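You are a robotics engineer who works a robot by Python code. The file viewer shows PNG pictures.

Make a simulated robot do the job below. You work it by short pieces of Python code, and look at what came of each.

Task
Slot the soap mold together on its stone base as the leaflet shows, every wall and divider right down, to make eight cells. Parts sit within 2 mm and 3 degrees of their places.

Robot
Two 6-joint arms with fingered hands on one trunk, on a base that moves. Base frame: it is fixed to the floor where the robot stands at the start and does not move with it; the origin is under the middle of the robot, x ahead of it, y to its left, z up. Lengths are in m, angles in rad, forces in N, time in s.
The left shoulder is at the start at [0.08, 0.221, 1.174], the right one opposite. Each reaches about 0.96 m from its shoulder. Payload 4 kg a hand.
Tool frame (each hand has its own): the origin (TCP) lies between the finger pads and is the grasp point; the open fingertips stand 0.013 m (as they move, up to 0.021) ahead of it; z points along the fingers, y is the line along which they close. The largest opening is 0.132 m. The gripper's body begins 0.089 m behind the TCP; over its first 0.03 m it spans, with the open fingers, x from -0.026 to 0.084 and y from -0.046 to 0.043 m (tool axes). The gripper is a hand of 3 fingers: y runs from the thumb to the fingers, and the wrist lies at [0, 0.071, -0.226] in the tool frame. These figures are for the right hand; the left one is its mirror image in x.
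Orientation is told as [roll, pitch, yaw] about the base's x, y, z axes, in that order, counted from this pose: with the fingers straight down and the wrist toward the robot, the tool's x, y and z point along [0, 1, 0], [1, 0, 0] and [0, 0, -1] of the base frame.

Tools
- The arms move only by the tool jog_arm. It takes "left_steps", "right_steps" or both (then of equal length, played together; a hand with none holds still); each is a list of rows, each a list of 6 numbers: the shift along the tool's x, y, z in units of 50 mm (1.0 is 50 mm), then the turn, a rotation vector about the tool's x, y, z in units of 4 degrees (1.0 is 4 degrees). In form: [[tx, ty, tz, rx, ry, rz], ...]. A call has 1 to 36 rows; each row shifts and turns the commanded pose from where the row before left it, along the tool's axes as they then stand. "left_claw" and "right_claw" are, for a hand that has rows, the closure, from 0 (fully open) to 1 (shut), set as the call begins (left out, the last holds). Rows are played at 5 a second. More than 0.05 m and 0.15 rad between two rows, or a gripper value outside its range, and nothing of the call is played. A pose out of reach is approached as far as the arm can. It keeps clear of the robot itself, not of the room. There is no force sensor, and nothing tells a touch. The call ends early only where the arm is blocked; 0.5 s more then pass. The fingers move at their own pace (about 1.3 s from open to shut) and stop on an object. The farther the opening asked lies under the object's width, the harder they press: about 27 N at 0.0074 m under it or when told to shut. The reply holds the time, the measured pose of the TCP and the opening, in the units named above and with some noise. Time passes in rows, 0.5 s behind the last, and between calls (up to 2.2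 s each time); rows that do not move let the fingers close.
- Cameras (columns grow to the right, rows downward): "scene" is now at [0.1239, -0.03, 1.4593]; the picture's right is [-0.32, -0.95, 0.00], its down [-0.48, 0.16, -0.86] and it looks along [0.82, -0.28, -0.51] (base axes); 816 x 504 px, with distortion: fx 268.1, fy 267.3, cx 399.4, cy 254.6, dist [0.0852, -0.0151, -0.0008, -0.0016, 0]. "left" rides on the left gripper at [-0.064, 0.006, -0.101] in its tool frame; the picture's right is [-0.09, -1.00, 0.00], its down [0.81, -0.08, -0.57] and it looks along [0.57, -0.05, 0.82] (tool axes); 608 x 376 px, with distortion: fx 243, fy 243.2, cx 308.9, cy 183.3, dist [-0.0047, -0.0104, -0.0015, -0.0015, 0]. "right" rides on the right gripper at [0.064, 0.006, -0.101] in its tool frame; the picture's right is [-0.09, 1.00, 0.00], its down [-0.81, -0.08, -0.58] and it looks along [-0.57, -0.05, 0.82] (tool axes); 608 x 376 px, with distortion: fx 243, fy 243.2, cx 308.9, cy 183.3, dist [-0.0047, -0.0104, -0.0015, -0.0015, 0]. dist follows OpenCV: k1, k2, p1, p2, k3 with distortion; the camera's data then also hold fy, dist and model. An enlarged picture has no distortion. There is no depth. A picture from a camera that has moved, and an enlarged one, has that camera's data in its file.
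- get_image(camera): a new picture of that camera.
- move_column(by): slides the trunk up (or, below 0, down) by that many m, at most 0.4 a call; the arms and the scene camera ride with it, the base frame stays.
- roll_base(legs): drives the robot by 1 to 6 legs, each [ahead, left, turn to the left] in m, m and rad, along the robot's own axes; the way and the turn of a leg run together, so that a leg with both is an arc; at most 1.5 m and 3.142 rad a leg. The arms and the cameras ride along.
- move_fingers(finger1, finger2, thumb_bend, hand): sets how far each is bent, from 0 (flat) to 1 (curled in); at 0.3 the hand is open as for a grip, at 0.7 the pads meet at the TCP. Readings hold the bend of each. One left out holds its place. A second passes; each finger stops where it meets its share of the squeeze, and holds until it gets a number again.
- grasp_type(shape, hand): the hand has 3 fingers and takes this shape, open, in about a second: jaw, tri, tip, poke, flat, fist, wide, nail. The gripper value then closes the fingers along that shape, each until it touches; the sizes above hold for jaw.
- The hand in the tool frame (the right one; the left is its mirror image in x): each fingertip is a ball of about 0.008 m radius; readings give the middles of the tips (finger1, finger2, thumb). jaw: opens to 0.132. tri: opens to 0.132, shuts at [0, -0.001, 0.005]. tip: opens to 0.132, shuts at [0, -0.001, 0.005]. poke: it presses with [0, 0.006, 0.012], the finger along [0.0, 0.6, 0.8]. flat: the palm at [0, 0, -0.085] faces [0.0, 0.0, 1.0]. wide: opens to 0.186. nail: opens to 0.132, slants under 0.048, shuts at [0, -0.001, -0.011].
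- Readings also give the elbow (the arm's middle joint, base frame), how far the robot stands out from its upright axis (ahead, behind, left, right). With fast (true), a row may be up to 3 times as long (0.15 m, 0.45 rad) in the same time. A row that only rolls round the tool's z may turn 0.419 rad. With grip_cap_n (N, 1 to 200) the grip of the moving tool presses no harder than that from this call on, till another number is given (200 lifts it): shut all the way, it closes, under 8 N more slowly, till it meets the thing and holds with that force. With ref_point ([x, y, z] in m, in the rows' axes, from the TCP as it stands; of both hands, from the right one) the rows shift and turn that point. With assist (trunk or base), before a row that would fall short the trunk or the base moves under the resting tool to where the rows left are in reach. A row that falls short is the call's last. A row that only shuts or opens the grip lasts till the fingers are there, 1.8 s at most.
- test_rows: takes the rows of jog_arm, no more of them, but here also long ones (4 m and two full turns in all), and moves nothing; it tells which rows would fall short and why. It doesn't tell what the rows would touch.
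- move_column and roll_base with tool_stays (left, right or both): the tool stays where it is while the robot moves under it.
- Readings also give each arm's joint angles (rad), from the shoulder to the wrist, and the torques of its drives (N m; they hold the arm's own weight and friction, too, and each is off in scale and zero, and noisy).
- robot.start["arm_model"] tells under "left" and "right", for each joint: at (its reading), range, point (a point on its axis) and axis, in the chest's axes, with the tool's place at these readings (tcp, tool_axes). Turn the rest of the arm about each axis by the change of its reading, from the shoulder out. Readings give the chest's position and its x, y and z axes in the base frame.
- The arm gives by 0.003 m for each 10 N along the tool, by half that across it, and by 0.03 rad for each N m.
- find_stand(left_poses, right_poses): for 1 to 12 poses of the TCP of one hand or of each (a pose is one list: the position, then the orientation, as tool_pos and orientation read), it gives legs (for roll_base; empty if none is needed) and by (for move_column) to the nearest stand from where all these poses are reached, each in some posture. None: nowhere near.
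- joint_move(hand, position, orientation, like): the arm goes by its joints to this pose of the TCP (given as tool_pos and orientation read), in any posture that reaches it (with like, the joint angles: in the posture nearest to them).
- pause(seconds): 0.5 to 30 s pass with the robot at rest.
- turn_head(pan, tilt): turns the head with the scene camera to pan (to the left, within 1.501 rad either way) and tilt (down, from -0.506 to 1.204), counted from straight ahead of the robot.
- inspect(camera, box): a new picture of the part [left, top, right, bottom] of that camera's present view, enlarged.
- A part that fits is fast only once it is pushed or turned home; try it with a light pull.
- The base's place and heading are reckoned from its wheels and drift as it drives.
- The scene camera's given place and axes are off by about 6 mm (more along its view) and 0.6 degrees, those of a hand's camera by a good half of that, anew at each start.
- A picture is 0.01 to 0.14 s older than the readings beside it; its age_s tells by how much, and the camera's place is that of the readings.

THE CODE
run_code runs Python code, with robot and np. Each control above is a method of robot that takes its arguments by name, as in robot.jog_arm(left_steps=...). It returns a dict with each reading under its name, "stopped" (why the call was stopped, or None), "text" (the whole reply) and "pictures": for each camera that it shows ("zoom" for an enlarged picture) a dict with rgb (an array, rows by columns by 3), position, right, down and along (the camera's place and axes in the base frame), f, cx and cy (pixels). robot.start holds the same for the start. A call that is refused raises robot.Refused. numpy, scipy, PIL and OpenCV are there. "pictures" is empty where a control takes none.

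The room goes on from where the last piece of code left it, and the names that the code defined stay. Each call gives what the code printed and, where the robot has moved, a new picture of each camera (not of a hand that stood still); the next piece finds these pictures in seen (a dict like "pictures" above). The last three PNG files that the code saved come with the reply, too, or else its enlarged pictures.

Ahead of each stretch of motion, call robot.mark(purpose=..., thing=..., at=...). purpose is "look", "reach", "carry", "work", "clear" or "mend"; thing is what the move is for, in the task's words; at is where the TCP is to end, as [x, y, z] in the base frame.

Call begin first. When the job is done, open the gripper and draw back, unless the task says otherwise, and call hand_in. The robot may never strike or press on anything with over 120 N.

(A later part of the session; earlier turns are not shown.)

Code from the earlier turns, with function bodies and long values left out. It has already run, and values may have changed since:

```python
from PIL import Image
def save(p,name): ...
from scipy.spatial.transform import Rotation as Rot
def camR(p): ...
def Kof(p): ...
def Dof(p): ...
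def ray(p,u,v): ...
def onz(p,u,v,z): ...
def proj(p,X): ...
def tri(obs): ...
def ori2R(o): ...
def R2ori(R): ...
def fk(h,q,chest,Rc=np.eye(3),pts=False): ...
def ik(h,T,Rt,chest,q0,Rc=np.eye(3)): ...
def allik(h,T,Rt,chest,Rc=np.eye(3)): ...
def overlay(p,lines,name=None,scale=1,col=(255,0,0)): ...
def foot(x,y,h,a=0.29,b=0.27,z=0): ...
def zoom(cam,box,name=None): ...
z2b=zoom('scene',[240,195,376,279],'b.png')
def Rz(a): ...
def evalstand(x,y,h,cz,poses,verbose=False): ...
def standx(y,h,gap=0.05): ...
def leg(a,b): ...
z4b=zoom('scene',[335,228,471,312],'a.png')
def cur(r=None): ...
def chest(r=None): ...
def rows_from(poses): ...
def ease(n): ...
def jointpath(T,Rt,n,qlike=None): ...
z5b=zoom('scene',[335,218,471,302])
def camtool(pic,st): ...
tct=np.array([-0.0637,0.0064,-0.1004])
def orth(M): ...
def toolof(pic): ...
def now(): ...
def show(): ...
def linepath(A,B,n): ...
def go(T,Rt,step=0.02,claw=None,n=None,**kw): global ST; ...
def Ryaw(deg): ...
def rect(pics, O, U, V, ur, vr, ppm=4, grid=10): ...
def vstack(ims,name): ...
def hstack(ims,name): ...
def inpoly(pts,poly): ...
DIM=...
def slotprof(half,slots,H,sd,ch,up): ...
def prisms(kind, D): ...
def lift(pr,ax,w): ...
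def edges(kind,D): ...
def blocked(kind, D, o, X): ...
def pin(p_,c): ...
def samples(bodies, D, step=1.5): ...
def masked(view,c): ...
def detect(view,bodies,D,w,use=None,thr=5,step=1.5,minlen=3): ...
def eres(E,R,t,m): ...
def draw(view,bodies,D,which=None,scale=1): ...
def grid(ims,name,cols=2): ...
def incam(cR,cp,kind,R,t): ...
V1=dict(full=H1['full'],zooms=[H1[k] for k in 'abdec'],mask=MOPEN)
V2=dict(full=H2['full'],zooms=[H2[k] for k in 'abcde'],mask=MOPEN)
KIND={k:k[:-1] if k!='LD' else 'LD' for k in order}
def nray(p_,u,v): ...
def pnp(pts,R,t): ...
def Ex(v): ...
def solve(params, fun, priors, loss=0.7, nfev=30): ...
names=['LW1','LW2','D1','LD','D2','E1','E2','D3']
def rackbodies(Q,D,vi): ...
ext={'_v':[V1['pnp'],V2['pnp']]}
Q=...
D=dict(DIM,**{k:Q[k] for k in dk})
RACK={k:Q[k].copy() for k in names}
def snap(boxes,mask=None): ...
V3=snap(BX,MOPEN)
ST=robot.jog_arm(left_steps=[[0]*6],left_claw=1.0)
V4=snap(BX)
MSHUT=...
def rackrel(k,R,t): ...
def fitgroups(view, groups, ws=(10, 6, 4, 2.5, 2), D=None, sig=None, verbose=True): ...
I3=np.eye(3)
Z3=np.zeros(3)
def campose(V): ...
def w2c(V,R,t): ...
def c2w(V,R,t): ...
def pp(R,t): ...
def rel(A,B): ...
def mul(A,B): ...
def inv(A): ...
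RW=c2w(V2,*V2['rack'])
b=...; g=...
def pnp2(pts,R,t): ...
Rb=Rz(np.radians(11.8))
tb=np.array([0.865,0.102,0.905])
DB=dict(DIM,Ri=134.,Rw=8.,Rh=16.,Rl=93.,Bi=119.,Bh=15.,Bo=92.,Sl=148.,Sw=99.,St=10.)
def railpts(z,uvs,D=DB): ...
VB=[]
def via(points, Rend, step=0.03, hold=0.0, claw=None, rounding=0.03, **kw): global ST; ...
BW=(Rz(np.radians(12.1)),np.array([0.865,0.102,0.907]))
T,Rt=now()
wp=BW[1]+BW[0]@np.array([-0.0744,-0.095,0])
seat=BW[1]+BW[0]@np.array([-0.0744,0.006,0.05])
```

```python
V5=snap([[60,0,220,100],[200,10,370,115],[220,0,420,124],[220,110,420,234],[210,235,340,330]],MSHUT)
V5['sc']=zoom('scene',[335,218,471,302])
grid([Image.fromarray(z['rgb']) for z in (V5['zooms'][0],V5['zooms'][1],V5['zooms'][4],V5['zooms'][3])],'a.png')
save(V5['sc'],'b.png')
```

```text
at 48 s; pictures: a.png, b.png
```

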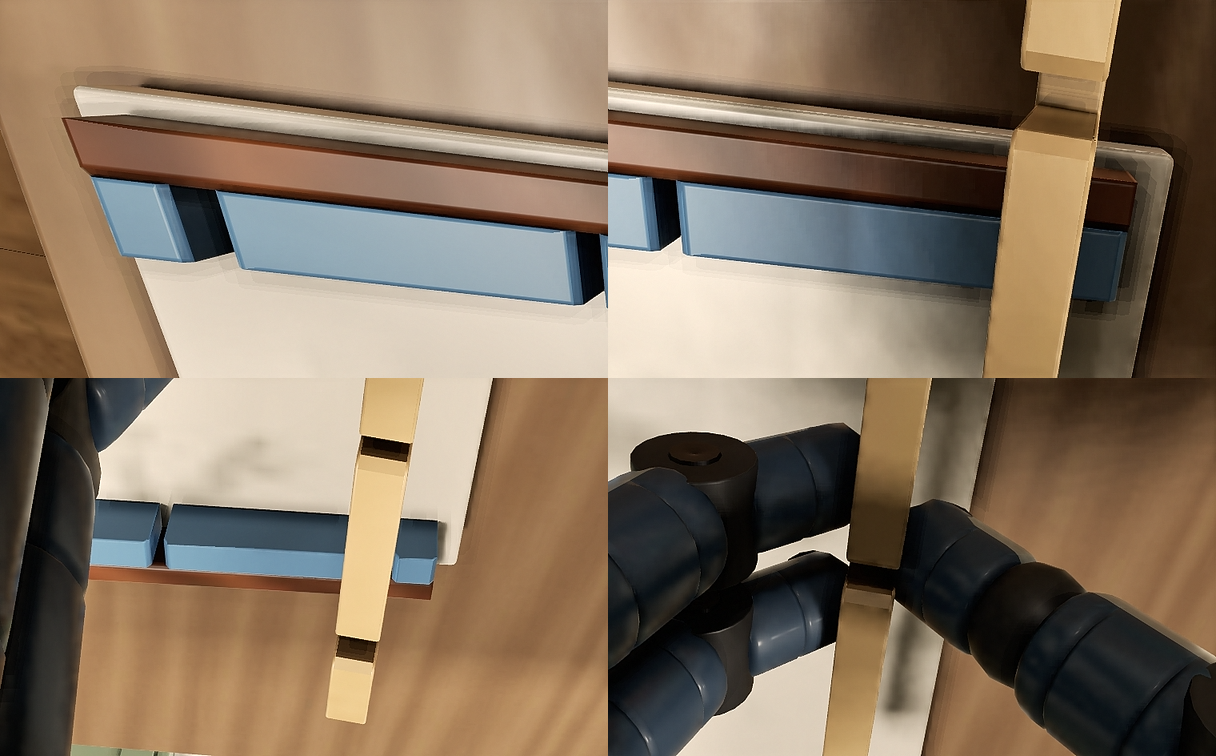

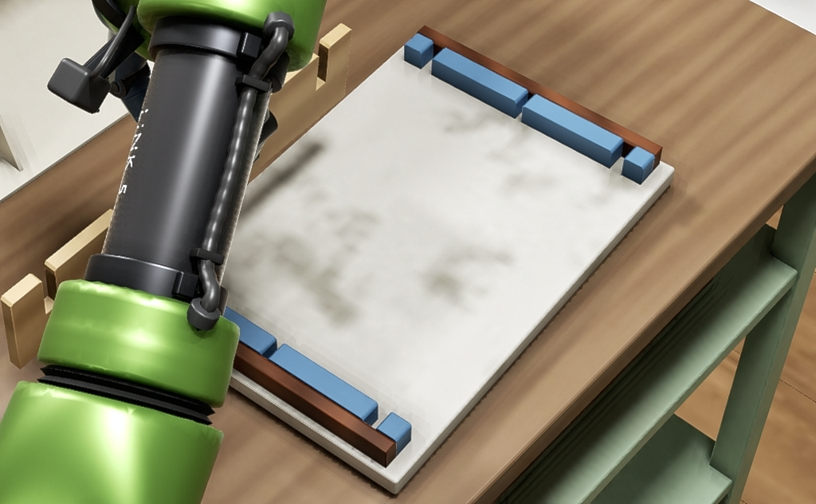

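```python
_pr0=prisms
def prisms(kind,D):
    if kind!='B': return _pr0(kind,D)
    out=[(np.array([(-D['Sw'],-D['St']),(-D['Sw'],0),(D['Sw'],0),(D['Sw'],-D['St'])]),0,-D['Sl'],D['Sl'])]
    W=8+D['bcl'];N=4+D['bcl'];h=D['Bh'];c=D['bc'];q=D['q']
    for s in(-1,1):
        a,b=D['Ri'],D['Ri']+D['Rw']
        out.append((np.array([(a,0),(a,D['Rh']-D['rc']),(a+D['rc'],D['Rh']),(b,D['Rh']),(b,0)])*[s,1],1,-D['Rl'],D['Rl']))
        lo,hi=sorted((s*D['Bi'],s*D['Be']))
        for m in(-1,1):
            for a,b in((N/2,q-W/2),(q+W/2,D['Bo'])):
                out.append((np.array([(a,0),(a,h-c),(a+c,h),(b-c,h),(b,h-c),(b,0)])*[m,1],0,lo,hi))
    return out
DIM.update(Ri=133.5,Rw=8.5,Rh=15.,Rl=93.,Bi=119.,Be=133.3,Bh=14.,Bo=92.,Sl=148.,Sw=99.,St=10.,rc=1.5,bc=1.3,bcl=0.7)
z0,z1,z4=V5['zooms'][0],V5['zooms'][1],V5['zooms'][4]
pts=[((93,-142,15),(z0,63,119)),((-93,-142,15),(z1,1136-608,180)),((92,-119,14),(z0,122,256)),((3.8,-119,14),(z0,573,304)),((-93,142,15),(z4,430,599-378)),((-92,119,0),(z4,438,521-378)),((-2.3,119,0),(z4,171,504-378)),((99,-148,0),(z0,74,87))]
R_,t_,res=pnp(pts,*w2c(V5,*BW));print(res.round(1).T,pp(*c2w(V5,R_,t_)));V5['B']=(R_,t_)
pts=[((4,133,0),(z4,326,718-378)),((-4,133,0),(z4,365,722-378)),((4,-49.2,0),(z1,1011-608,151)),((-4,-49.2,0),(z1,1093-608,159)),((4,-56.8,0),(z1,1025-608,50)),((4,-3.8,0),(V5['zooms'][3],848-608,562-378)),((-4,-3.8,0),(V5['zooms'][3],901-608,566-378)),((4,49.2,0),(z4,359,436-378)),((4,-55.3,-30.5),(z1,1040-608,73))]
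R_,t_,res=pnp(pts,*V4['held']);print(res.round(1).T,pp(*rel(V4['held'],(R_,t_))));V5['held']=(R_,t_)
bk=['Ri','Rw','Rh','Rl','Bi','Be','Bh','Bo','Sl','Sw','St','rc','bc','bcl']
def upd(A,x): return A[0]@Ex(x[:3]/1000),A[1]+A[0]@x[3:]/1000
def fitbase(Vs,ws=(6,4,3,2),ps=1.0):
    Q={'v%d'%i:np.zeros(6) for i in range(len(Vs))};Q.update({k:DIM[k] for k in bk})
    for w in ws:
        D=dict(DIM,**{k:Q[k] for k in bk});ms=[]
        for i,V in enumerate(Vs):
            b={'B':('B',*upd(V['B'],Q['v%d'%i]))}
            if 'held' in V: b['h']=(V.get('hk','LW'),*V['held'])
            ms.append(detect(V,b,D,w if 'held' in V else min(w,3),use=['B'])['B'])
        def fun(Q):
            E=edges('B',dict(DIM,**{k:Q[k] for k in bk}))
            return np.concatenate([eres(E,*upd(V['B'],Q['v%d'%i]),ms[i]) for i,V in enumerate(Vs)])
        Q,sg,res=solve(Q,fun,lambda Q:np.r_[[(Q[k]-DIM[k])/ps for k in bk]],nfev=6)
    print(len(res),np.median(np.abs(res)),{k:(round(Q[k],2),round(sg[k],2)) for k in bk})
    for i,V in enumerate(Vs): V['B']=upd(V['B'],Q['v%d'%i]);print(pp(*c2w(V,*V['B'])))
    return {k:float(Q[k]) for k in bk}
VB[2]['mask']=[[(0,245),(480,300),(480,504),(0,504)]]
DIM.update(fitbase([V5]+VB));DIM.update(fitbase([V5]+VB,ws=(3,2)))
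g,b=fitgroups(V5,{'B':(*V5['B'],{'B':('B',I3,Z3)}),'held':(*V5['held'],{'h':('LW',I3,Z3)})},ws=(5,3,2));V5.update(g)
print('held in base',pp(*rel(V5['B'],V5['held'])),'| held vs V4',pp(*rel(V4['held'],V5['held'])))
grid(draw(V5,b,DIM,[0,1,4,3]),'a.png')
```

```text
[[-1.9 -2.6  0.4  0.8  2.1 -1.4  1.5  2.2]
 [ 2.6  0.6  2.1  1.   0.2 -0.5  1.4 -6.8]] xyz mm [859.34 109.58 910.45] rot deg [ 0.98 -0.28 11.57]
[[-0.8  0.8 -0.4  2.6 -2.4 -1.2  0.8  0.4  0.5]
 [ 1.5  3.8  0.6  5.2  3.7 -5.3 -0.4 -2.3 -8.1]] xyz mm [ 0.38  0.59 -0.63] rot deg [-0.46  4.7  -1.68]
4808 0.11459654285286905 {'Ri': (np.float64(133.82), np.float64(0.41)), 'Rw': (np.float64(9.26), np.float64(0.33)), 'Rh': (np.float64(15.14), np.float64(0.17)), 'Rl': (np.float64(92.91), np.float64(0.17)), 'Bi': (np.float64(119.9), np.float64(0.26)), 'Be': (np.float64(133.73), np.float64(0.27)), 'Bh': (np.float64(15.18), np.float64(0.14)), 'Bo': (np.float64(92.78), np.float64(0.15)), 'Sl': (np.float64(148.04), np.float64(0.27)), 'Sw': (np.float64(99.41), np.float64(0.24)), 'St': (np.float64(10.27), np.float64(0.45)), 'rc': (np.float64(1.35), np.float64(0.33)), 'bc': (np.float64(0.67), np.float64(0.11)), 'bcl': (np.float64(0.46), np.float64(0.12))}
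xyz mm [859.34 110.21 909.18] rot deg [ 0.56  0.16 11.35]
xyz mm [862.5  104.72 904.97] rot deg [-0.39  0.25 11.94]
xyz mm [863.14 102.98 907.77] rot deg [-0.49  0.28 11.95]
xyz mm [865.4  132.93 908.49] rot deg [ 0.38 -0.05 10.61]
4835 0.12320731410988289 {'Ri': (np.float64(134.02), np.float64(0.38)), 'Rw': (np.float64(9.38), np.float64(0.3)), 'Rh': (np.float64(15.21), np.float64(0.17)), 'Rl': (np.float64(92.85), np.float64(0.17)), 'Bi': (np.float64(120.19), np.float64(0.25)), 'Be': (np.float64(134.05), np.float64(0.27)), 'Bh': (np.float64(15.15), np.float64(0.14)), 'Bo': (np.float64(93.0), np.float64(0.14)), 'Sl': (np.float64(148.37), np.float64(0.27)), 'Sw': (np.float64(99.6), np.float64(0.24)), 'St': (np.float64(10.21), np.float64(0.45)), 'rc': (np.float64(1.32), np.float64(0.31)), 'bc': (np.float64(0.35), np.float64(0.1)), 'bcl': (np.float64(0.53), np.float64(0.12))}
xyz mm [859.23 110.55 908.85] rot deg [ 0.52  0.08 11.32]
xyz mm [861.75 105.53 903.61] rot deg [-0.42  0.29 11.96]
xyz mm [862.39 103.7  906.44] rot deg [-0.57  0.35 11.98]
xyz mm [866.93 134.33 906.52] rot deg [ 0.35 -0.08 10.6 ]
fit n {'h': 435, 'B': 1138} med 0.23 {'B': array([0.64, 1.59, 0.35, 0.05, 0.04, 0.08]), 'held': array([1.59, 2.29, 0.37, 0.02, 0.04, 0.13])}
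held in base xyz mm [ -67.47 -107.92  115.63] rot deg [-0.68  6.38 -1.2 ] | held vs V4 xyz mm [0.63 0.23 0.22] rot deg [-0.82  5.04 -1.69]
at 48 s; pictures: a.png
```

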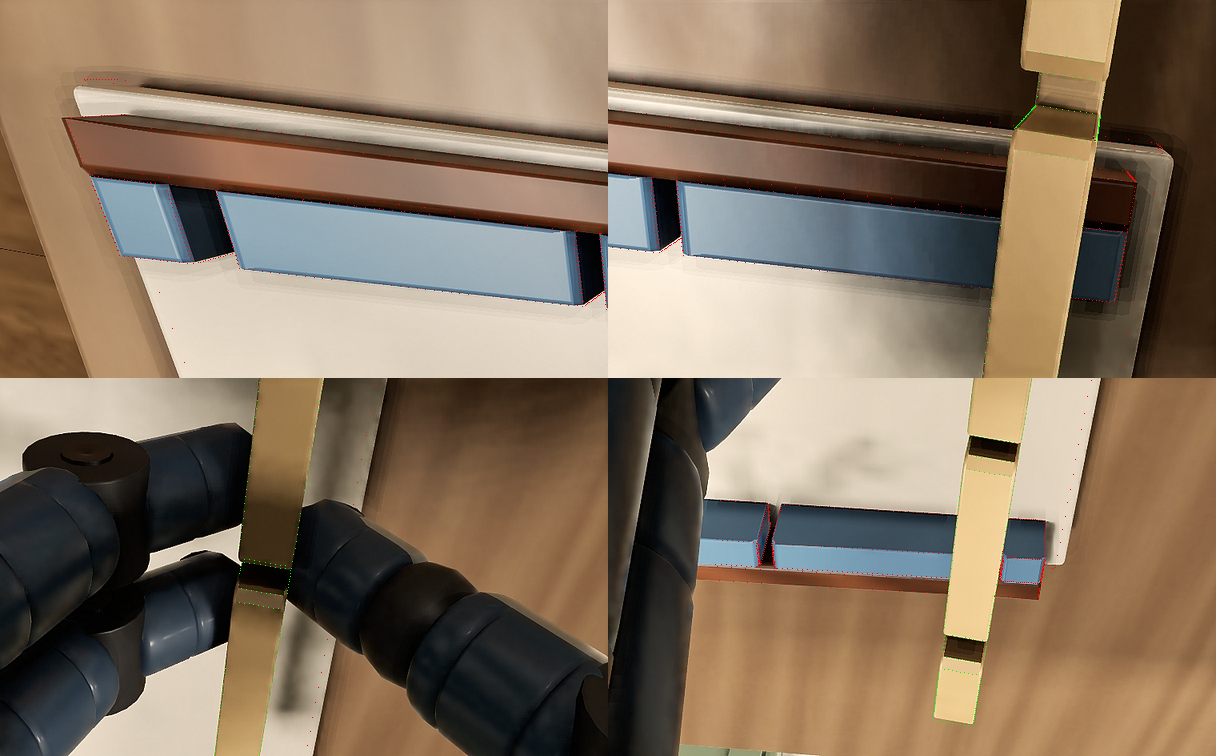

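```python
DIM.update(Ri=133.6,Rw=9.9,Rh=15.1,Rl=93.,Bi=120.,Be=133.6,Bh=15.1,Bo=93.,Sl=148.4,Sw=99.5,St=10.2,rc=1.5,bc=1.2,bcl=0.6)
g,b=fitgroups(V5,{'B':(*V5['B'],{'B':('B',I3,Z3)}),'held':(*V5['held'],{'h':('LW',I3,Z3)})},ws=(3,2));V5.update(g)
HB=rel(V5['B'],V5['held']);print('held in base',pp(*HB),'base',pp(*c2w(V5,*V5['B'])))
print(ST['left_fingertips'])
zs=zoom('scene',[300,218,460,317]);VS=dict(full=zs,zooms=[zs])
def zrel(V,z): return orth(camR(z)).T@orth(camR(V['full']))
SB=VB[0]['B']  # base in the scene camera (stand A)
g,b=fitgroups(VB[0],{'B':(*SB,{'B':('B',I3,Z3)})},ws=(2,2));SB=g['B']
grid(draw(VS,{'B':('B',*SB),'h':('LW',*mul(SB,HB))},DIM,scale=1.5),'a.png',1)
def target(V,want):
    # tool pose (my camera-based frame) that puts the held part at 'want' (pose in the base)
    T,Rt=toolof(V['full']);Hw=c2w(V,*V['held']);Ww=c2w(V,*mul(V['B'],want))
    M=mul(Ww,inv(Hw));R2,T2=mul(M,(Rt,T));return T2,R2
for x in (-0.0744,0.0744):
    T2,R2=target(V5,(I3,np.array([x,0,0.060])));print(T2,np.degrees(R2ori(R2)))
    print(ik('left',T2,R2,chest()[0],ST['left_joint angles'],chest()[1]))
    print(robot.test_rows(left_steps=rows_from(linepath(now(),(T2,R2),8)))['text'])
```

```text
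fit n {'h': 435, 'B': 1091} med 0.39 {'B': array([0.74, 1.84, 0.38, 0.05, 0.04, 0.1 ]), 'held': array([1.59, 2.29, 0.37, 0.02, 0.04, 0.13])}
held in base xyz mm [ -67.85 -107.8   115.57] rot deg [-0.73  6.25 -1.2 ] base xyz mm [859.21 110.45 909.02] rot deg [ 0.51  0.21 11.29]
[[-0.0118, 0.009, 0.0061], [0.0122, 0.0101, 0.0053], [0.0003, -0.0083, 0.0029]]
fit n {'B': 1382} med 0.18 {'B': array([1.86, 2.41, 1.01, 0.43, 0.61, 0.88])}
[0.7851 0.0995 0.9575] [ 0.5436 -6.2129 13.0408]
(array([-0.0417,  0.9954,  0.    ,  0.5978, -0.5581, -1.395 , -1.8633]), np.float64(2.447019802747718e-10))
every row is in reach
left fingertips at the last pose, as now bent (base frame): [[0.797, 0.089, 0.954], [0.792, 0.113, 0.955], [0.776, 0.097, 0.954]]
[0.931  0.1286 0.957 ] [ 0.5436 -6.2129 13.0408]
(array([-0.2604,  0.8042,  0.    ,  0.9638, -0.5862, -1.6594, -1.7748]), np.float64(7.408399512536329e-10))
every row is in reach
left fingertips at the last pose, as now bent (base frame): [[0.943, 0.119, 0.953], [0.938, 0.142, 0.954], [0.922, 0.126, 0.954]]
at 48 s; pictures: scene, a.png
```

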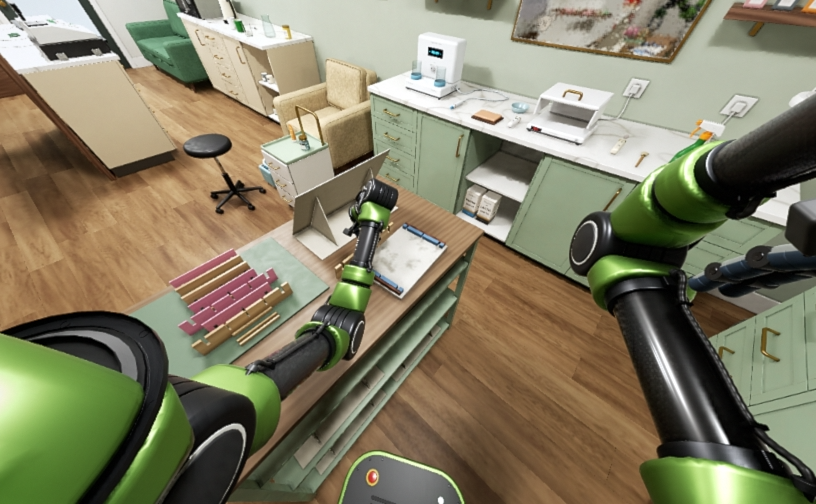

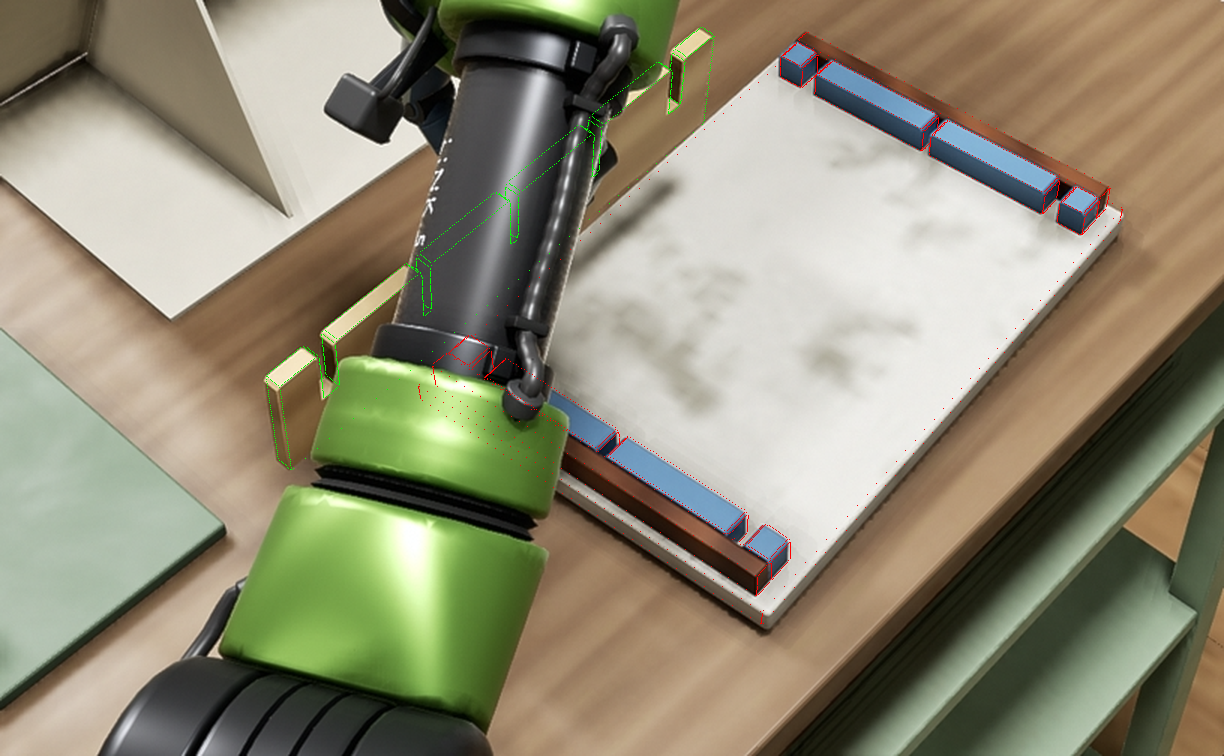

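```python
T2,R2=target(V5,(I3,np.array([-0.0744,0,0.082])))
robot.mark(purpose='carry',thing='first long wall',at=(T2-[0,0,0.022]).tolist())
pic=via([T2+[0,-0.005,0.015],T2],R2,step=0.015)
def predictB(V,Vp): return w2c(V,*c2w(Vp,*Vp['B']))
V6=snap([[220,0,420,124],[220,110,420,234],[200,220,370,335],[240,250,350,320]],MSHUT)
g,b=fitgroups(V6,{'B':(*predictB(V6,V5),{'B':('B',I3,Z3)}),'held':(*V5['held'],{'h':('LW',I3,Z3)})},ws=(14,8,5,3,2),sig={'B':[3,3,3,2,2,2]});V6.update(g)
HB=rel(V6['B'],V6['held']);print('held in base',pp(*HB),'base',pp(*c2w(V6,*V6['B'])),'held vs V5',pp(*rel(V5['held'],V6['held'])))
grid(draw(V6,b,DIM),'a.png')
zs=zoom('scene',[335,210,471,294]);VS=dict(full=zs,zooms=[zs])
grid(draw(VS,{'B':('B',*SB),'h':('LW',*mul(SB,HB))},DIM,scale=1.5),'b.png',1)
```

```text
t 49.8 stop None cam-tool [0.7849 0.0976 0.9812] [ 0.35 -6.29 13.  ] | read [0.7857, 0.099, 0.9804] [ 0.46 -6.19 12.95] gap 0.0051 q [-0.042, 0.97, 0.0, 0.723, -0.553, -1.478, -1.916] tq [-0.38, 24.32, -0.5, 8.27, -0.42, 0.13, 0.05]
fit n {'h': 454, 'B': 199} med 0.21 {'B': array([2.82, 2.5 , 2.61, 0.36, 0.91, 0.87]), 'held': array([1.57, 3.48, 0.38, 0.02, 0.06, 0.14])}
held in base xyz mm [-74.95  -1.99  83.18] rot deg [ 0.1  -0.23  0.1 ] base xyz mm [858.9  110.84 909.58] rot deg [ 0.49  0.16 11.33] held vs V5 xyz mm [-0.22  0.01  0.01] rot deg [ 0.28 -0.19  0.21]
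at 50 s; pictures: scene, left, a.png, b.png
```

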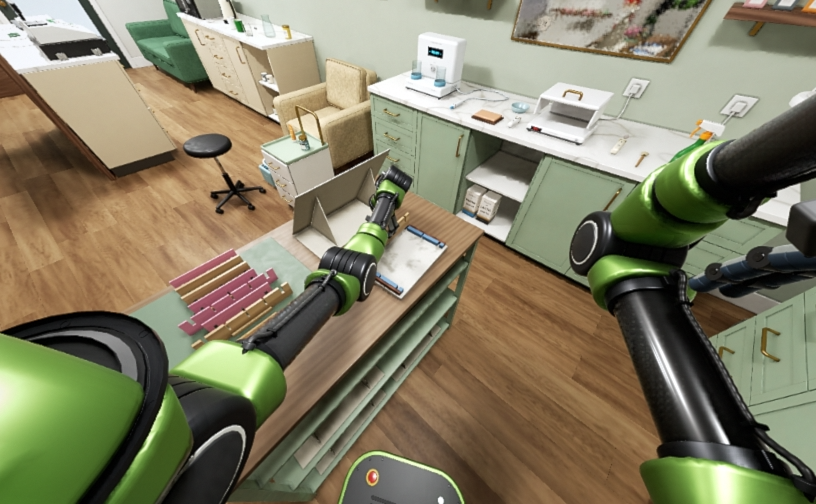

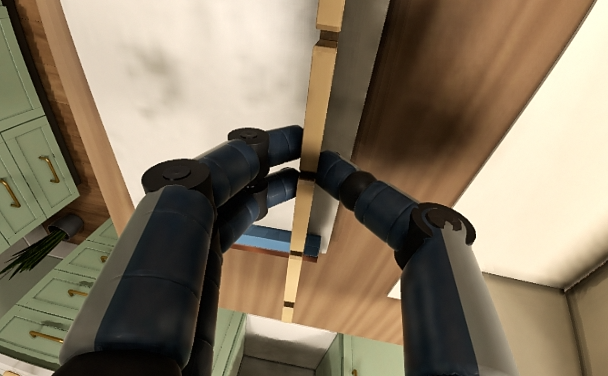

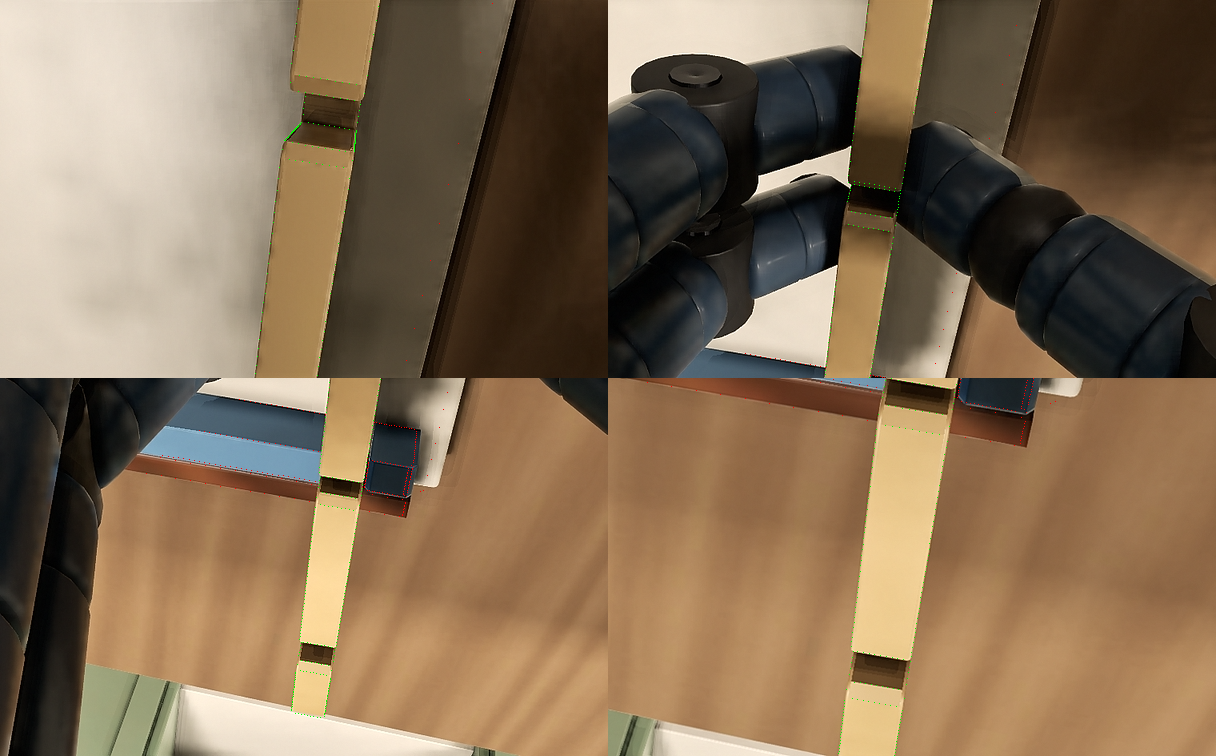

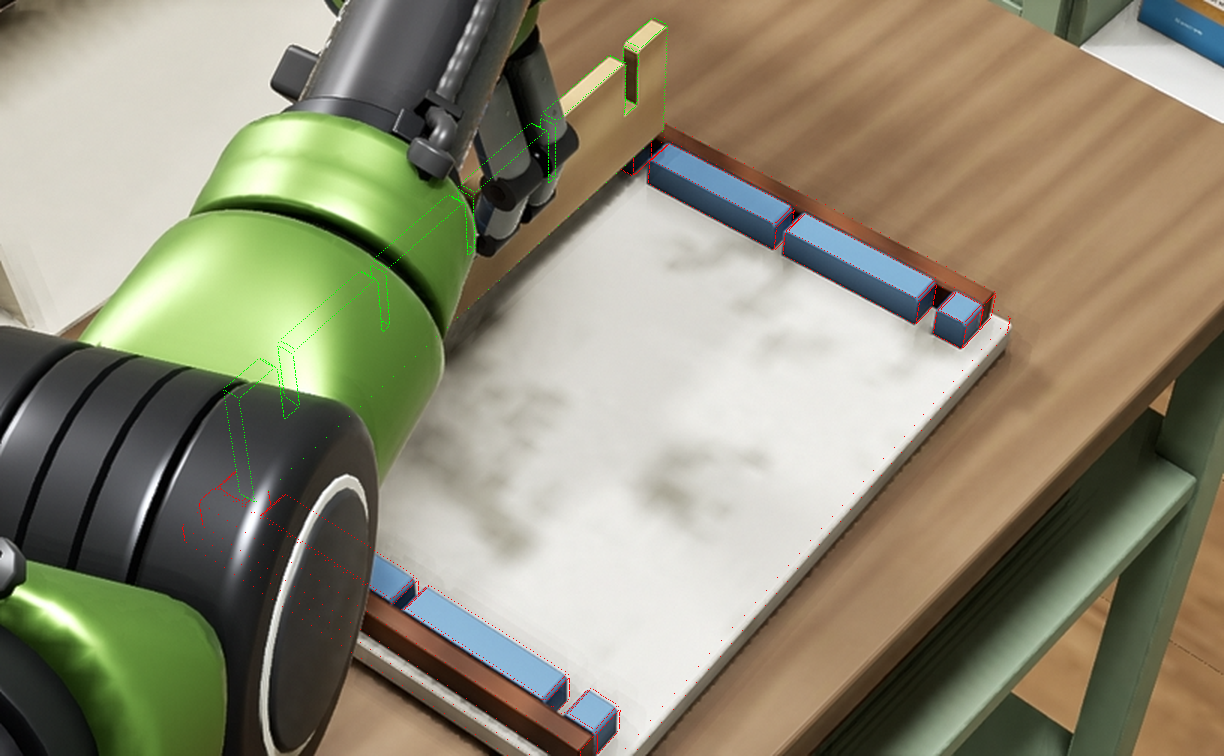

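```python
DIM['Sw']=103.
def armcaps(st):
    T,Rt,J=fk('left',st['left_joint angles'],*chest(st),pts=True)
    palm=T+Rt@np.array([0,0,-0.10]);cam=T+Rt@tct
    return [(J[1],J[3],0.075),(J[3],J[4],0.075),(J[4],J[5],0.05),(J[5],J[6],0.06),(J[6],palm,0.055),(palm,T+Rt@np.array([0,0.028,-0.04]),0.03),(palm,T+Rt@np.array([0,-0.028,-0.04]),0.022),(T+Rt@np.array([0,0.028,-0.04]),T+Rt@np.array([0,0.01,0.004]),0.026),(cam,cam,0.03)]
_masked0=masked
def masked(view,c):
    m=_masked0(view,c)
    if view.get('caps'):
        cR,cp=campose(view);d=c/np.linalg.norm(c,axis=1)[:,None];dist=np.linalg.norm(c,axis=1)
        for a,b,r_ in view['caps']:
            for s in np.linspace(0,1,12):
                X=cR.T@(a+(b-a)*s-cp);al=d@X
                m|=(np.linalg.norm(X-al[:,None]*d,axis=1)<r_)&(al<dist+r_)
    return m
def scenesnap(box):
    z=zoom('scene',box);return dict(full=z,zooms=[z],caps=armcaps(ST))
VS['caps']=armcaps(ST)
bk=['Ri','Rw','Rh','Rl','Bi','Be','Bh','Bo','Sl','Sw','St']
DIM.update(fitbase([V5,V6]+VB,ws=(4,3,2),ps=0.7))
g,b=fitgroups(V5,{'B':(*V5['B'],{'B':('B',I3,Z3)}),'held':(*V5['held'],{'h':('LW',I3,Z3)})},ws=(3,2));V5.update(g);BW=c2w(V5,*V5['B']);SB=VB[0]['B']
def joint(V,VS,kind,held0,placed={},ws=(10,6,4,2.5,2),sigB=(2.5,2.5,2.5,1.5,1.5,1.5),sigH=(30,60,30,4,4,4),B0=None,quiet=False):
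    # V hand view, VS scene view. unknown: base in hand camera, held part in hand camera
    B0=B0 or w2c(V,*BW);E={k:edges(k,DIM) for k in('LW','LD','E','D','B')};Q={'B':np.zeros(6),'H':np.zeros(6)}
    cp=inv(B0)[1]
    def poses(Q):
        dR=Ex(Q['B'][:3]/1000);B=mul(B0,(dR,cp-dR@cp+Q['B'][3:]/1000));return B,upd(held0,Q['H'])
    def bods(Q):
        B,H=poses(Q);o=[]
        for Bc_,Hc in((B,H),(SB,mul(SB,rel(B,H)))):
            d={'B':('B',*Bc_),'h':(kind,*Hc)};d.update({n:(KIND[n],*mul(Bc_,p_)) for n,p_ in placed.items()});o.append(d)
        return o
    for w in ws:
        b=bods(Q);ms=[detect(V,b[0],DIM,w),detect(VS,b[1],DIM,min(w,4),use=['h']) if VS else {}]
        def fun(Q):
            b=bods(Q);return np.concatenate([eres(E[b[i][n][0]],*b[i][n][1:],m) for i in(0,1) for n,m in ms[i].items()])
        Q,sg,res=solve(Q,fun,lambda Q:np.r_[Q['B']/sigB,Q['H']/sigH],nfev=6)
    V['B'],V['held']=poses(Q);V['bods']=bods(Q);HB=rel(V['B'],V['held'])
    if not quiet:
        print('n',[{n:len(m[0]) for n,m in x.items()} for x in ms],'med %.2f'%np.median(np.abs(res)),'dB',Q['B'].round(1),'sB',sg['B'].round(2),'dH',Q['H'].round(1))
        hl=DIM['L' if kind[0]=='L' else 'Lc']/2000
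        print('held in base',pp(*HB),'bottom ends',[(1000*(HB[1]+HB[0]@np.array([0,s*hl,-0.06]))).round(2) for s in(-1,1)])
    return HB
HB=joint(V6,VS,'LW',V6['held'])
grid(draw(V6,V6['bods'][0],DIM,[0,2]),'a.png')
```

```text
5206 0.15405855203876467 {'Ri': (np.float64(133.57), np.float64(0.24)), 'Rw': (np.float64(9.65), np.float64(0.12)), 'Rh': (np.float64(15.29), np.float64(0.15)), 'Rl': (np.float64(93.26), np.float64(0.15)), 'Bi': (np.float64(120.1), np.float64(0.21)), 'Be': (np.float64(133.93), np.float64(0.23)), 'Bh': (np.float64(15.57), np.float64(0.13)), 'Bo': (np.float64(93.16), np.float64(0.13)), 'Sl': (np.float64(148.13), np.float64(0.23)), 'Sw': (np.float64(102.84), np.float64(0.15)), 'St': (np.float64(10.66), np.float64(0.4))}
xyz mm [859.33 110.33 909.04] rot deg [ 0.51 -0.   11.3 ]
xyz mm [857.64 110.96 906.83] rot deg [ 1.54  0.04 11.1 ]
xyz mm [861.86 105.23 903.84] rot deg [-0.4   0.22 11.93]
xyz mm [862.32 103.63 906.29] rot deg [-0.5   0.26 11.95]
xyz mm [867.28 134.43 906.24] rot deg [ 0.48  0.22 10.71]
fit n {'h': 435, 'B': 1122} med 0.25 {'B': array([0.6 , 1.55, 0.34, 0.05, 0.04, 0.08]), 'held': array([1.59, 2.29, 0.37, 0.02, 0.04, 0.13])}
n [{'h': 454, 'B': 283}, {'h': 164}] med 0.21 dB [ 0.3  1.9  0.7 -0.9  1.5 -0.4] sB [2.12 1.9  0.99 0.41 0.54 0.59] dH [-0.1  1.3  0.1  0.  -0.   0. ]
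held in base xyz mm [-73.88  -2.94  84.28] rot deg [ 0.07 -0.08  0.1 ] bottom ends [array([ -73.56, -135.86,   24.13]), array([-74.02, 130.14,  24.44])]
at 50 s; pictures: a.png
```

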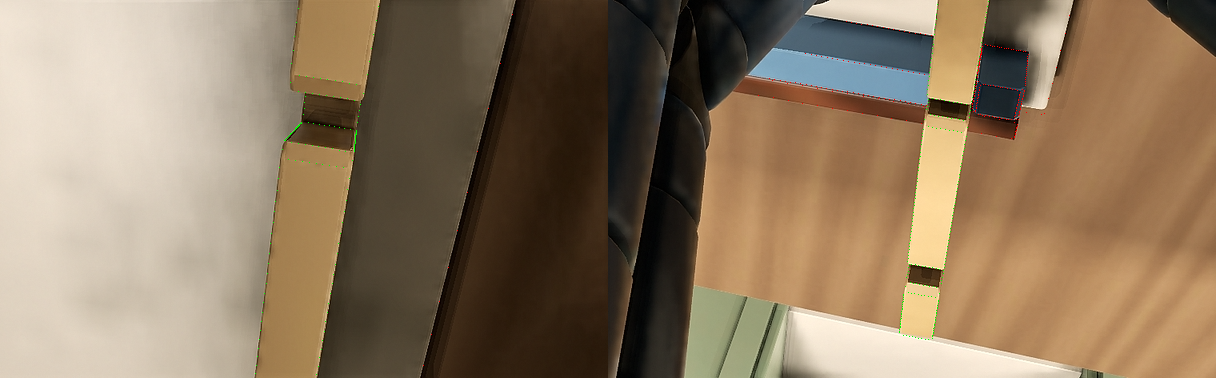

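```python
def refitSB(VS,V=None,kind=None,placed={}):
    global SB
    gs={'B':(*SB,dict({'B':('B',I3,Z3)},**{n:(KIND[n],*p_) for n,p_ in placed.items()}))}
    if V is not None: gs['h']=(*mul(SB,rel(V['B'],V['held'])),{'h':(kind,I3,Z3)})
    g,b=fitgroups(VS,gs,ws=(3,2,2),sig={'B':[0.5,0.5,0.5,0.6,0.6,0.6],'h':[3,3,3,2,2,2]},verbose=False)
    print('SB change',pp(*rel(SB,g['B'])));SB=g['B']
refitSB(VS,V6,'LW')
HB=joint(V6,VS,'LW',V6['held'])
VS2=scenesnap([385,205,453,247]);save(VS2['full'],'b.png')
grid(draw(VS2,V6['bods'][1],DIM,scale=1.5),'a.png',1)
```

```text
SB change xyz mm [-0.28 -0.81  0.34] rot deg [ 0.02  0.   -0.  ]
n [{'h': 454, 'B': 284}, {'h': 166}] med 0.18 dB [ 0.6  1.5  0.7 -0.9  0.6  0.3] sB [2.11 1.89 0.98 0.41 0.52 0.59] dH [ 0.1 -0.6 -0.  -0.   0.  -0. ]
held in base xyz mm [-73.92  -2.06  83.61] rot deg [ 0.06 -0.09  0.09] bottom ends [array([ -73.61, -135.  ,   23.48]), array([-74.05, 131.  ,  23.74])]
at 50 s; pictures: b.png, a.png
```

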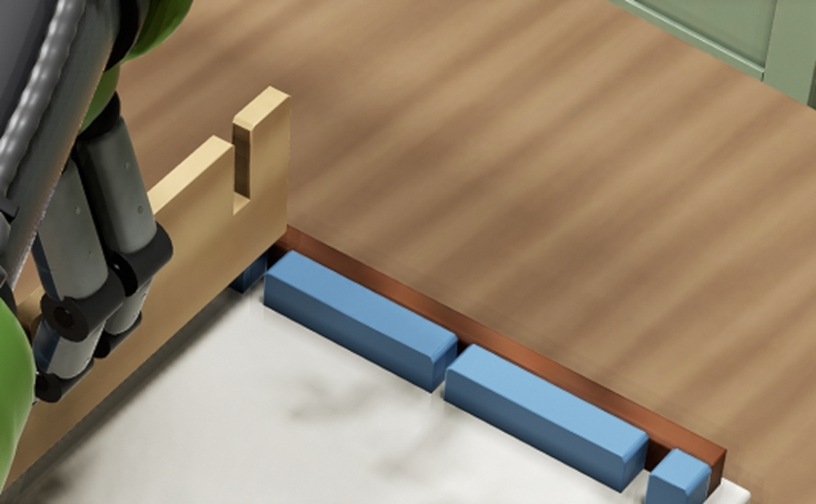

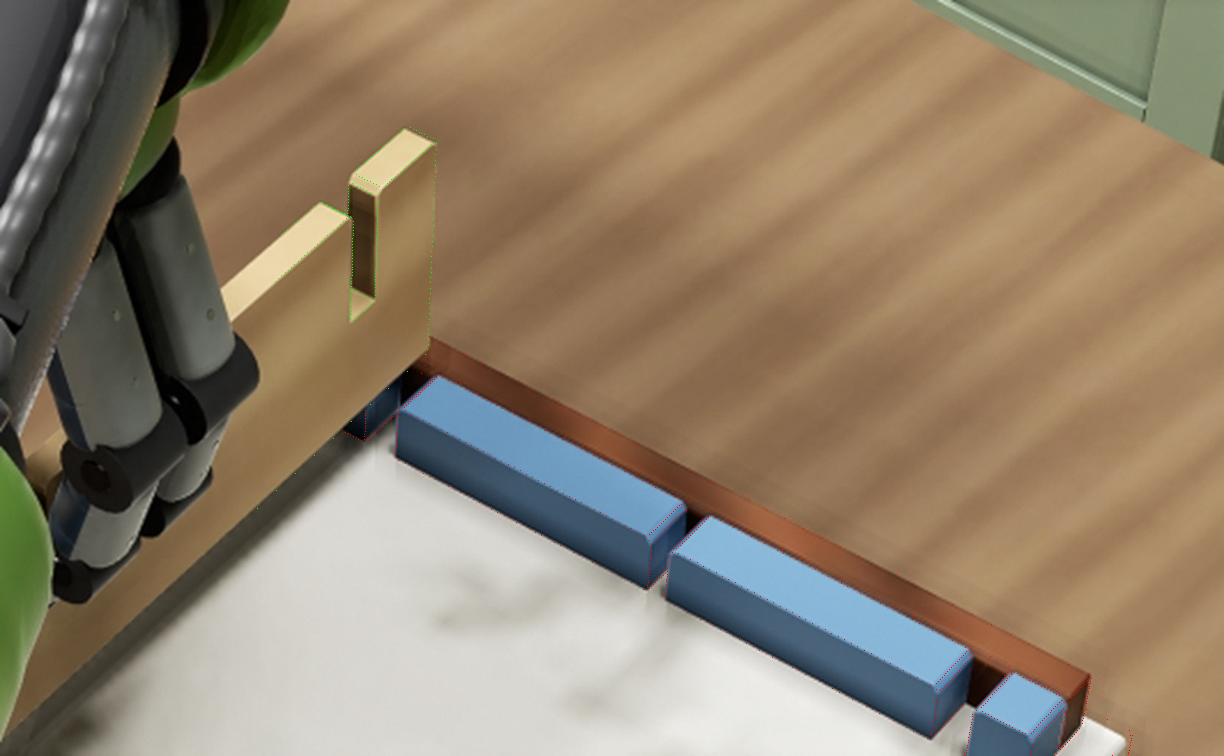

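```python
def play(V,wants,ns,**kw):
    global ST
    A=toolof(V['full']);ps=[A]
    for w,n in zip(wants,ns):
        B=target(V,w);rv=Rot.from_matrix(ps[-1][1].T@B[1]).as_rotvec();a=ps[-1]
        ps+=[(a[0]+(B[0]-a[0])*s,a[1]@Ex(rv*s)) for s in np.linspace(0,1,n+1)[1:]]
    ST=robot.jog_arm(left_steps=rows_from(ps),**kw);return show()
BXL=[[220,0,420,124],[220,110,420,234],[200,220,370,335]]
def measure(Vp,kind,placed={},boxes=BXL,sbox=[335,210,471,294],**kw):
    V=snap(boxes,MSHUT);VS=scenesnap(sbox)
    HB=joint(V,VS,kind,Vp['held'],placed,**kw);refitSB(VS,V,kind,placed)
    HB=joint(V,VS,kind,V['held'],placed,**dict(kw,ws=(4,2.5,2)));V['VS']=VS
    print('slip',pp(*rel(Vp['held'],V['held'])));return V
def P_(x,y,z,R=I3): return (R,np.array([x,y,z])/1000)
pic=play(V6,[P_(-74.4,0,79),P_(-74.4,0,69)],[2,3])
V7=measure(V6,'LW')
save(zoom('scene',[385,205,453,247]),'a.png')
```

```text
t 51.1 stop None cam-tool [0.7833 0.1008 0.9658] [ 0.45 -6.18 13.  ] | read [0.7837, 0.1015, 0.9648] [ 0.57 -6.13 13.06] gap 0.005 q [-0.042, 0.99, 0.0, 0.641, -0.557, -1.424, -1.883] tq [-0.47, 24.88, -0.29, 7.78, -0.18, 0.56, 0.23]
n [{'h': 350, 'B': 204}, {'h': 171}] med 0.21 dB [ 0.4  1.6  1.2 -0.8  1.2 -0.8] sB [2.18 1.96 1.06 0.39 0.54 0.6 ] dH [24.4 -8.8 -2.7 -0.1 -0.3 -0.1]
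held in base xyz mm [-75.03   0.36  69.25] rot deg [ 1.57 -0.49 -0.09] bottom ends [array([ -74.69, -130.96,    5.64]), array([-74.33, 134.95,  12.91])]
SB change xyz mm [ 0.2  -0.06  0.22] rot deg [ 0.01  0.   -0.  ]
n [{'h': 350, 'B': 175}, {'h': 169}] med 0.24 dB [-0.2  1.  -1.9 -0.8  0.8 -0.3] sB [2.19 2.   1.47 0.4  0.58 0.65] dH [-0.2 -0.3 -0.  -0.   0.  -0. ]
held in base xyz mm [-75.26   0.86  68.71] rot deg [ 1.59 -0.47  0.08] bottom ends [array([ -74.54, -130.43,    5.04]), array([-75.  , 135.47,  12.42])]
slip xyz mm [-0.11 -0.3  -0.06] rot deg [ 1.39 -0.52 -0.17]
at 51 s; pictures: scene, left, a.png
```

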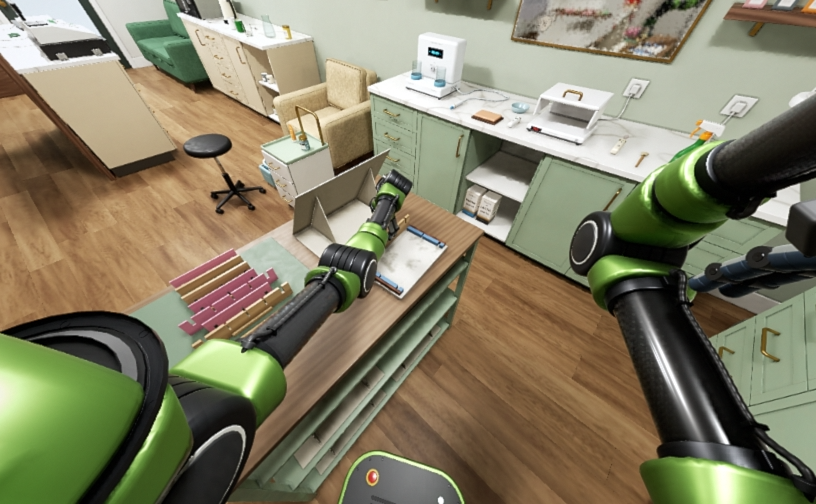

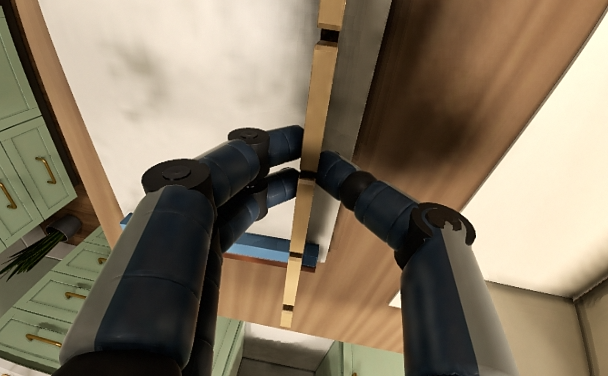

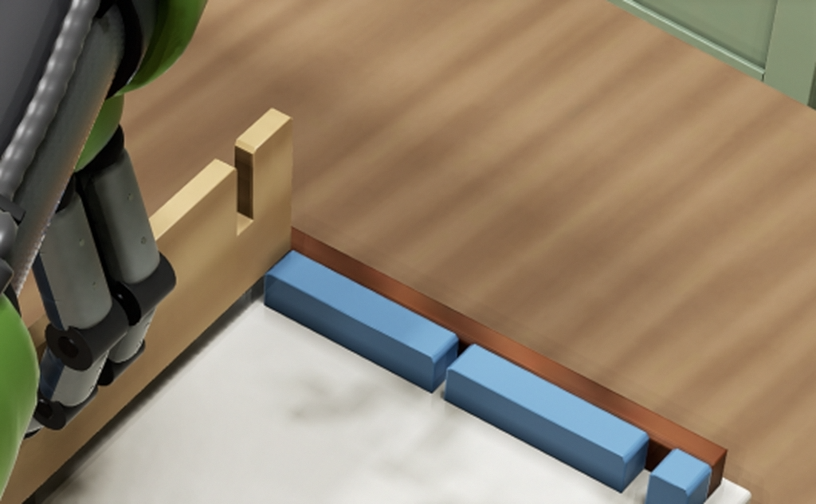

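```python
def Re(x,y,z): return Rot.from_euler('xyz',[x,y,z],degrees=True).as_matrix()
pic=play(V7,[P_(-74.6,-0.6,69.2,Re(1.0,-0.2,0)),P_(-74.5,-0.2,66.5,Re(0.2,0,0))],[2,2])
V8=measure(V7,'LW')
save(zoom('scene',[385,205,453,247]),'a.png')
```

```text
t 52.5 stop None cam-tool [0.7855 0.1011 0.9641] [-0.81 -5.71 13.06] | read [0.7842, 0.1011, 0.9635] [-0.86 -5.61 13.12] gap 0.0044 q [-0.047, 1.016, 0.0, 0.579, -0.576, -1.415, -1.871] tq [-1.42, 25.14, -0.37, 7.87, -0.21, 0.6, 0.26]
n [{'h': 339, 'B': 210}, {'h': 130}] med 0.35 dB [ 1.6  1.5  0.1  0.9  2.3 -0.3] sB [2.22 1.95 1.05 0.39 0.57 0.62] dH [ 31.3 -10.4   1.1  -0.3  -0.2  -0.6]
held in base xyz mm [-74.79  -0.98  66.34] rot deg [ 2.01 -0.66 -0.04] bottom ends [array([ -74.14, -131.79,    1.71]), array([-74.06, 134.04,  11.06])]
SB change xyz mm [-0.08 -0.27  0.16] rot deg [0.01 0.   0.  ]
n [{'h': 385, 'B': 193}, {'h': 161}] med 0.27 dB [ 0.9 -0.5  0.3  0.5  2.2 -0.3] sB [2.19 1.97 1.03 0.39 0.54 0.6 ] dH [13.   1.7  0.2  0.  -0.4  0.6]
held in base xyz mm [-74.65  -1.22  66.93] rot deg [ 2.8  -0.44 -0.04] bottom ends [array([ -74.23, -131.13,    0.51]), array([-74.14, 134.55,  13.49])]
slip xyz mm [-0.34 -0.61 -0.08] rot deg [ 2.54 -0.5   0.07]
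at 52 s; pictures: scene, a.png
```

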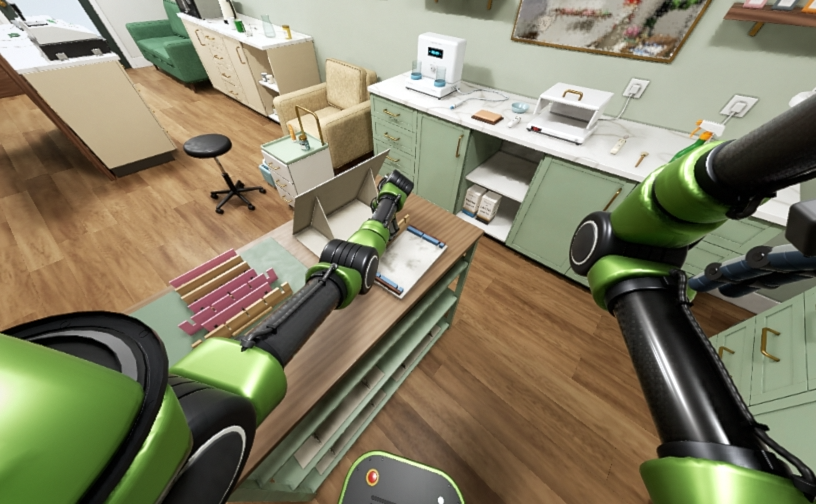

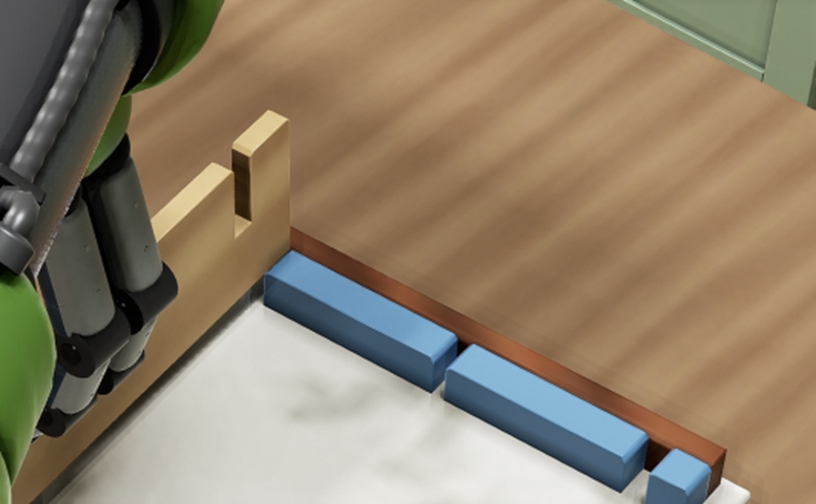

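```python
def nudge(ds,**kw):
    # list of (dx,dy,dz) mm in the stone base's axes, one row each
    global ST
    T,Rt=now();ST=robot.jog_arm(left_steps=[[*(Rt.T@BW[0]@np.array(d,float)/50).tolist(),0,0,0] for d in ds],**kw);return show()
pic=nudge([(0,-1,0.3),(0,-1,0),(0,0,0),(0,0,-1.5),(0,0,-1.5)])
V9=measure(V8,'LW',ws=(16,10,6,4,2.5,2))
save(zoom('scene',[385,205,453,247]),'a.png')
```

```text
t 53.8 stop None cam-tool [0.7854 0.1013 0.9612] [-0.91 -5.66 13.09] | read [0.7838, 0.1, 0.96] [-0.86 -5.5  13.12] gap 0.0044 q [-0.047, 1.005, 0.0, 0.597, -0.576, -1.419, -1.873] tq [0.1, 23.48, -0.5, 6.61, -0.55, -0.57, -0.24]
n [{'h': 346, 'B': 208}, {'h': 160}] med 0.25 dB [ 0.8  1.7  0.3  0.3  3.  -0.8] sB [2.19 1.92 1.09 0.38 0.56 0.6 ] dH [-39.5   6.8   0.7  -0.    0.7  -0.2]
held in base xyz mm [-74.38  -1.07  64.43] rot deg [ 0.44 -0.14  0.03] bottom ends [array([ -74.17, -133.6 ,    3.41]), array([-74.3 , 132.39,   5.46])]
SB change xyz mm [-0.11 -0.54  0.26] rot deg [0.01 0.   0.  ]
n [{'h': 347, 'B': 210}, {'h': 159}] med 0.22 dB [ 1.1  1.1  0.6  0.3  2.7 -0.7] sB [2.19 1.94 1.07 0.38 0.55 0.6 ] dH [-0.2 -0.2 -0.   0.   0.   0. ]
held in base xyz mm [-74.36  -0.74  64.26] rot deg [ 0.42 -0.12  0.01] bottom ends [array([ -74.22, -133.3 ,    3.29]), array([-74.26, 132.69,   5.23])]
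slip xyz mm [-0.03  0.72 -0.19] rot deg [-2.27  0.38  0.03]
at 54 s; pictures: scene, a.png
```

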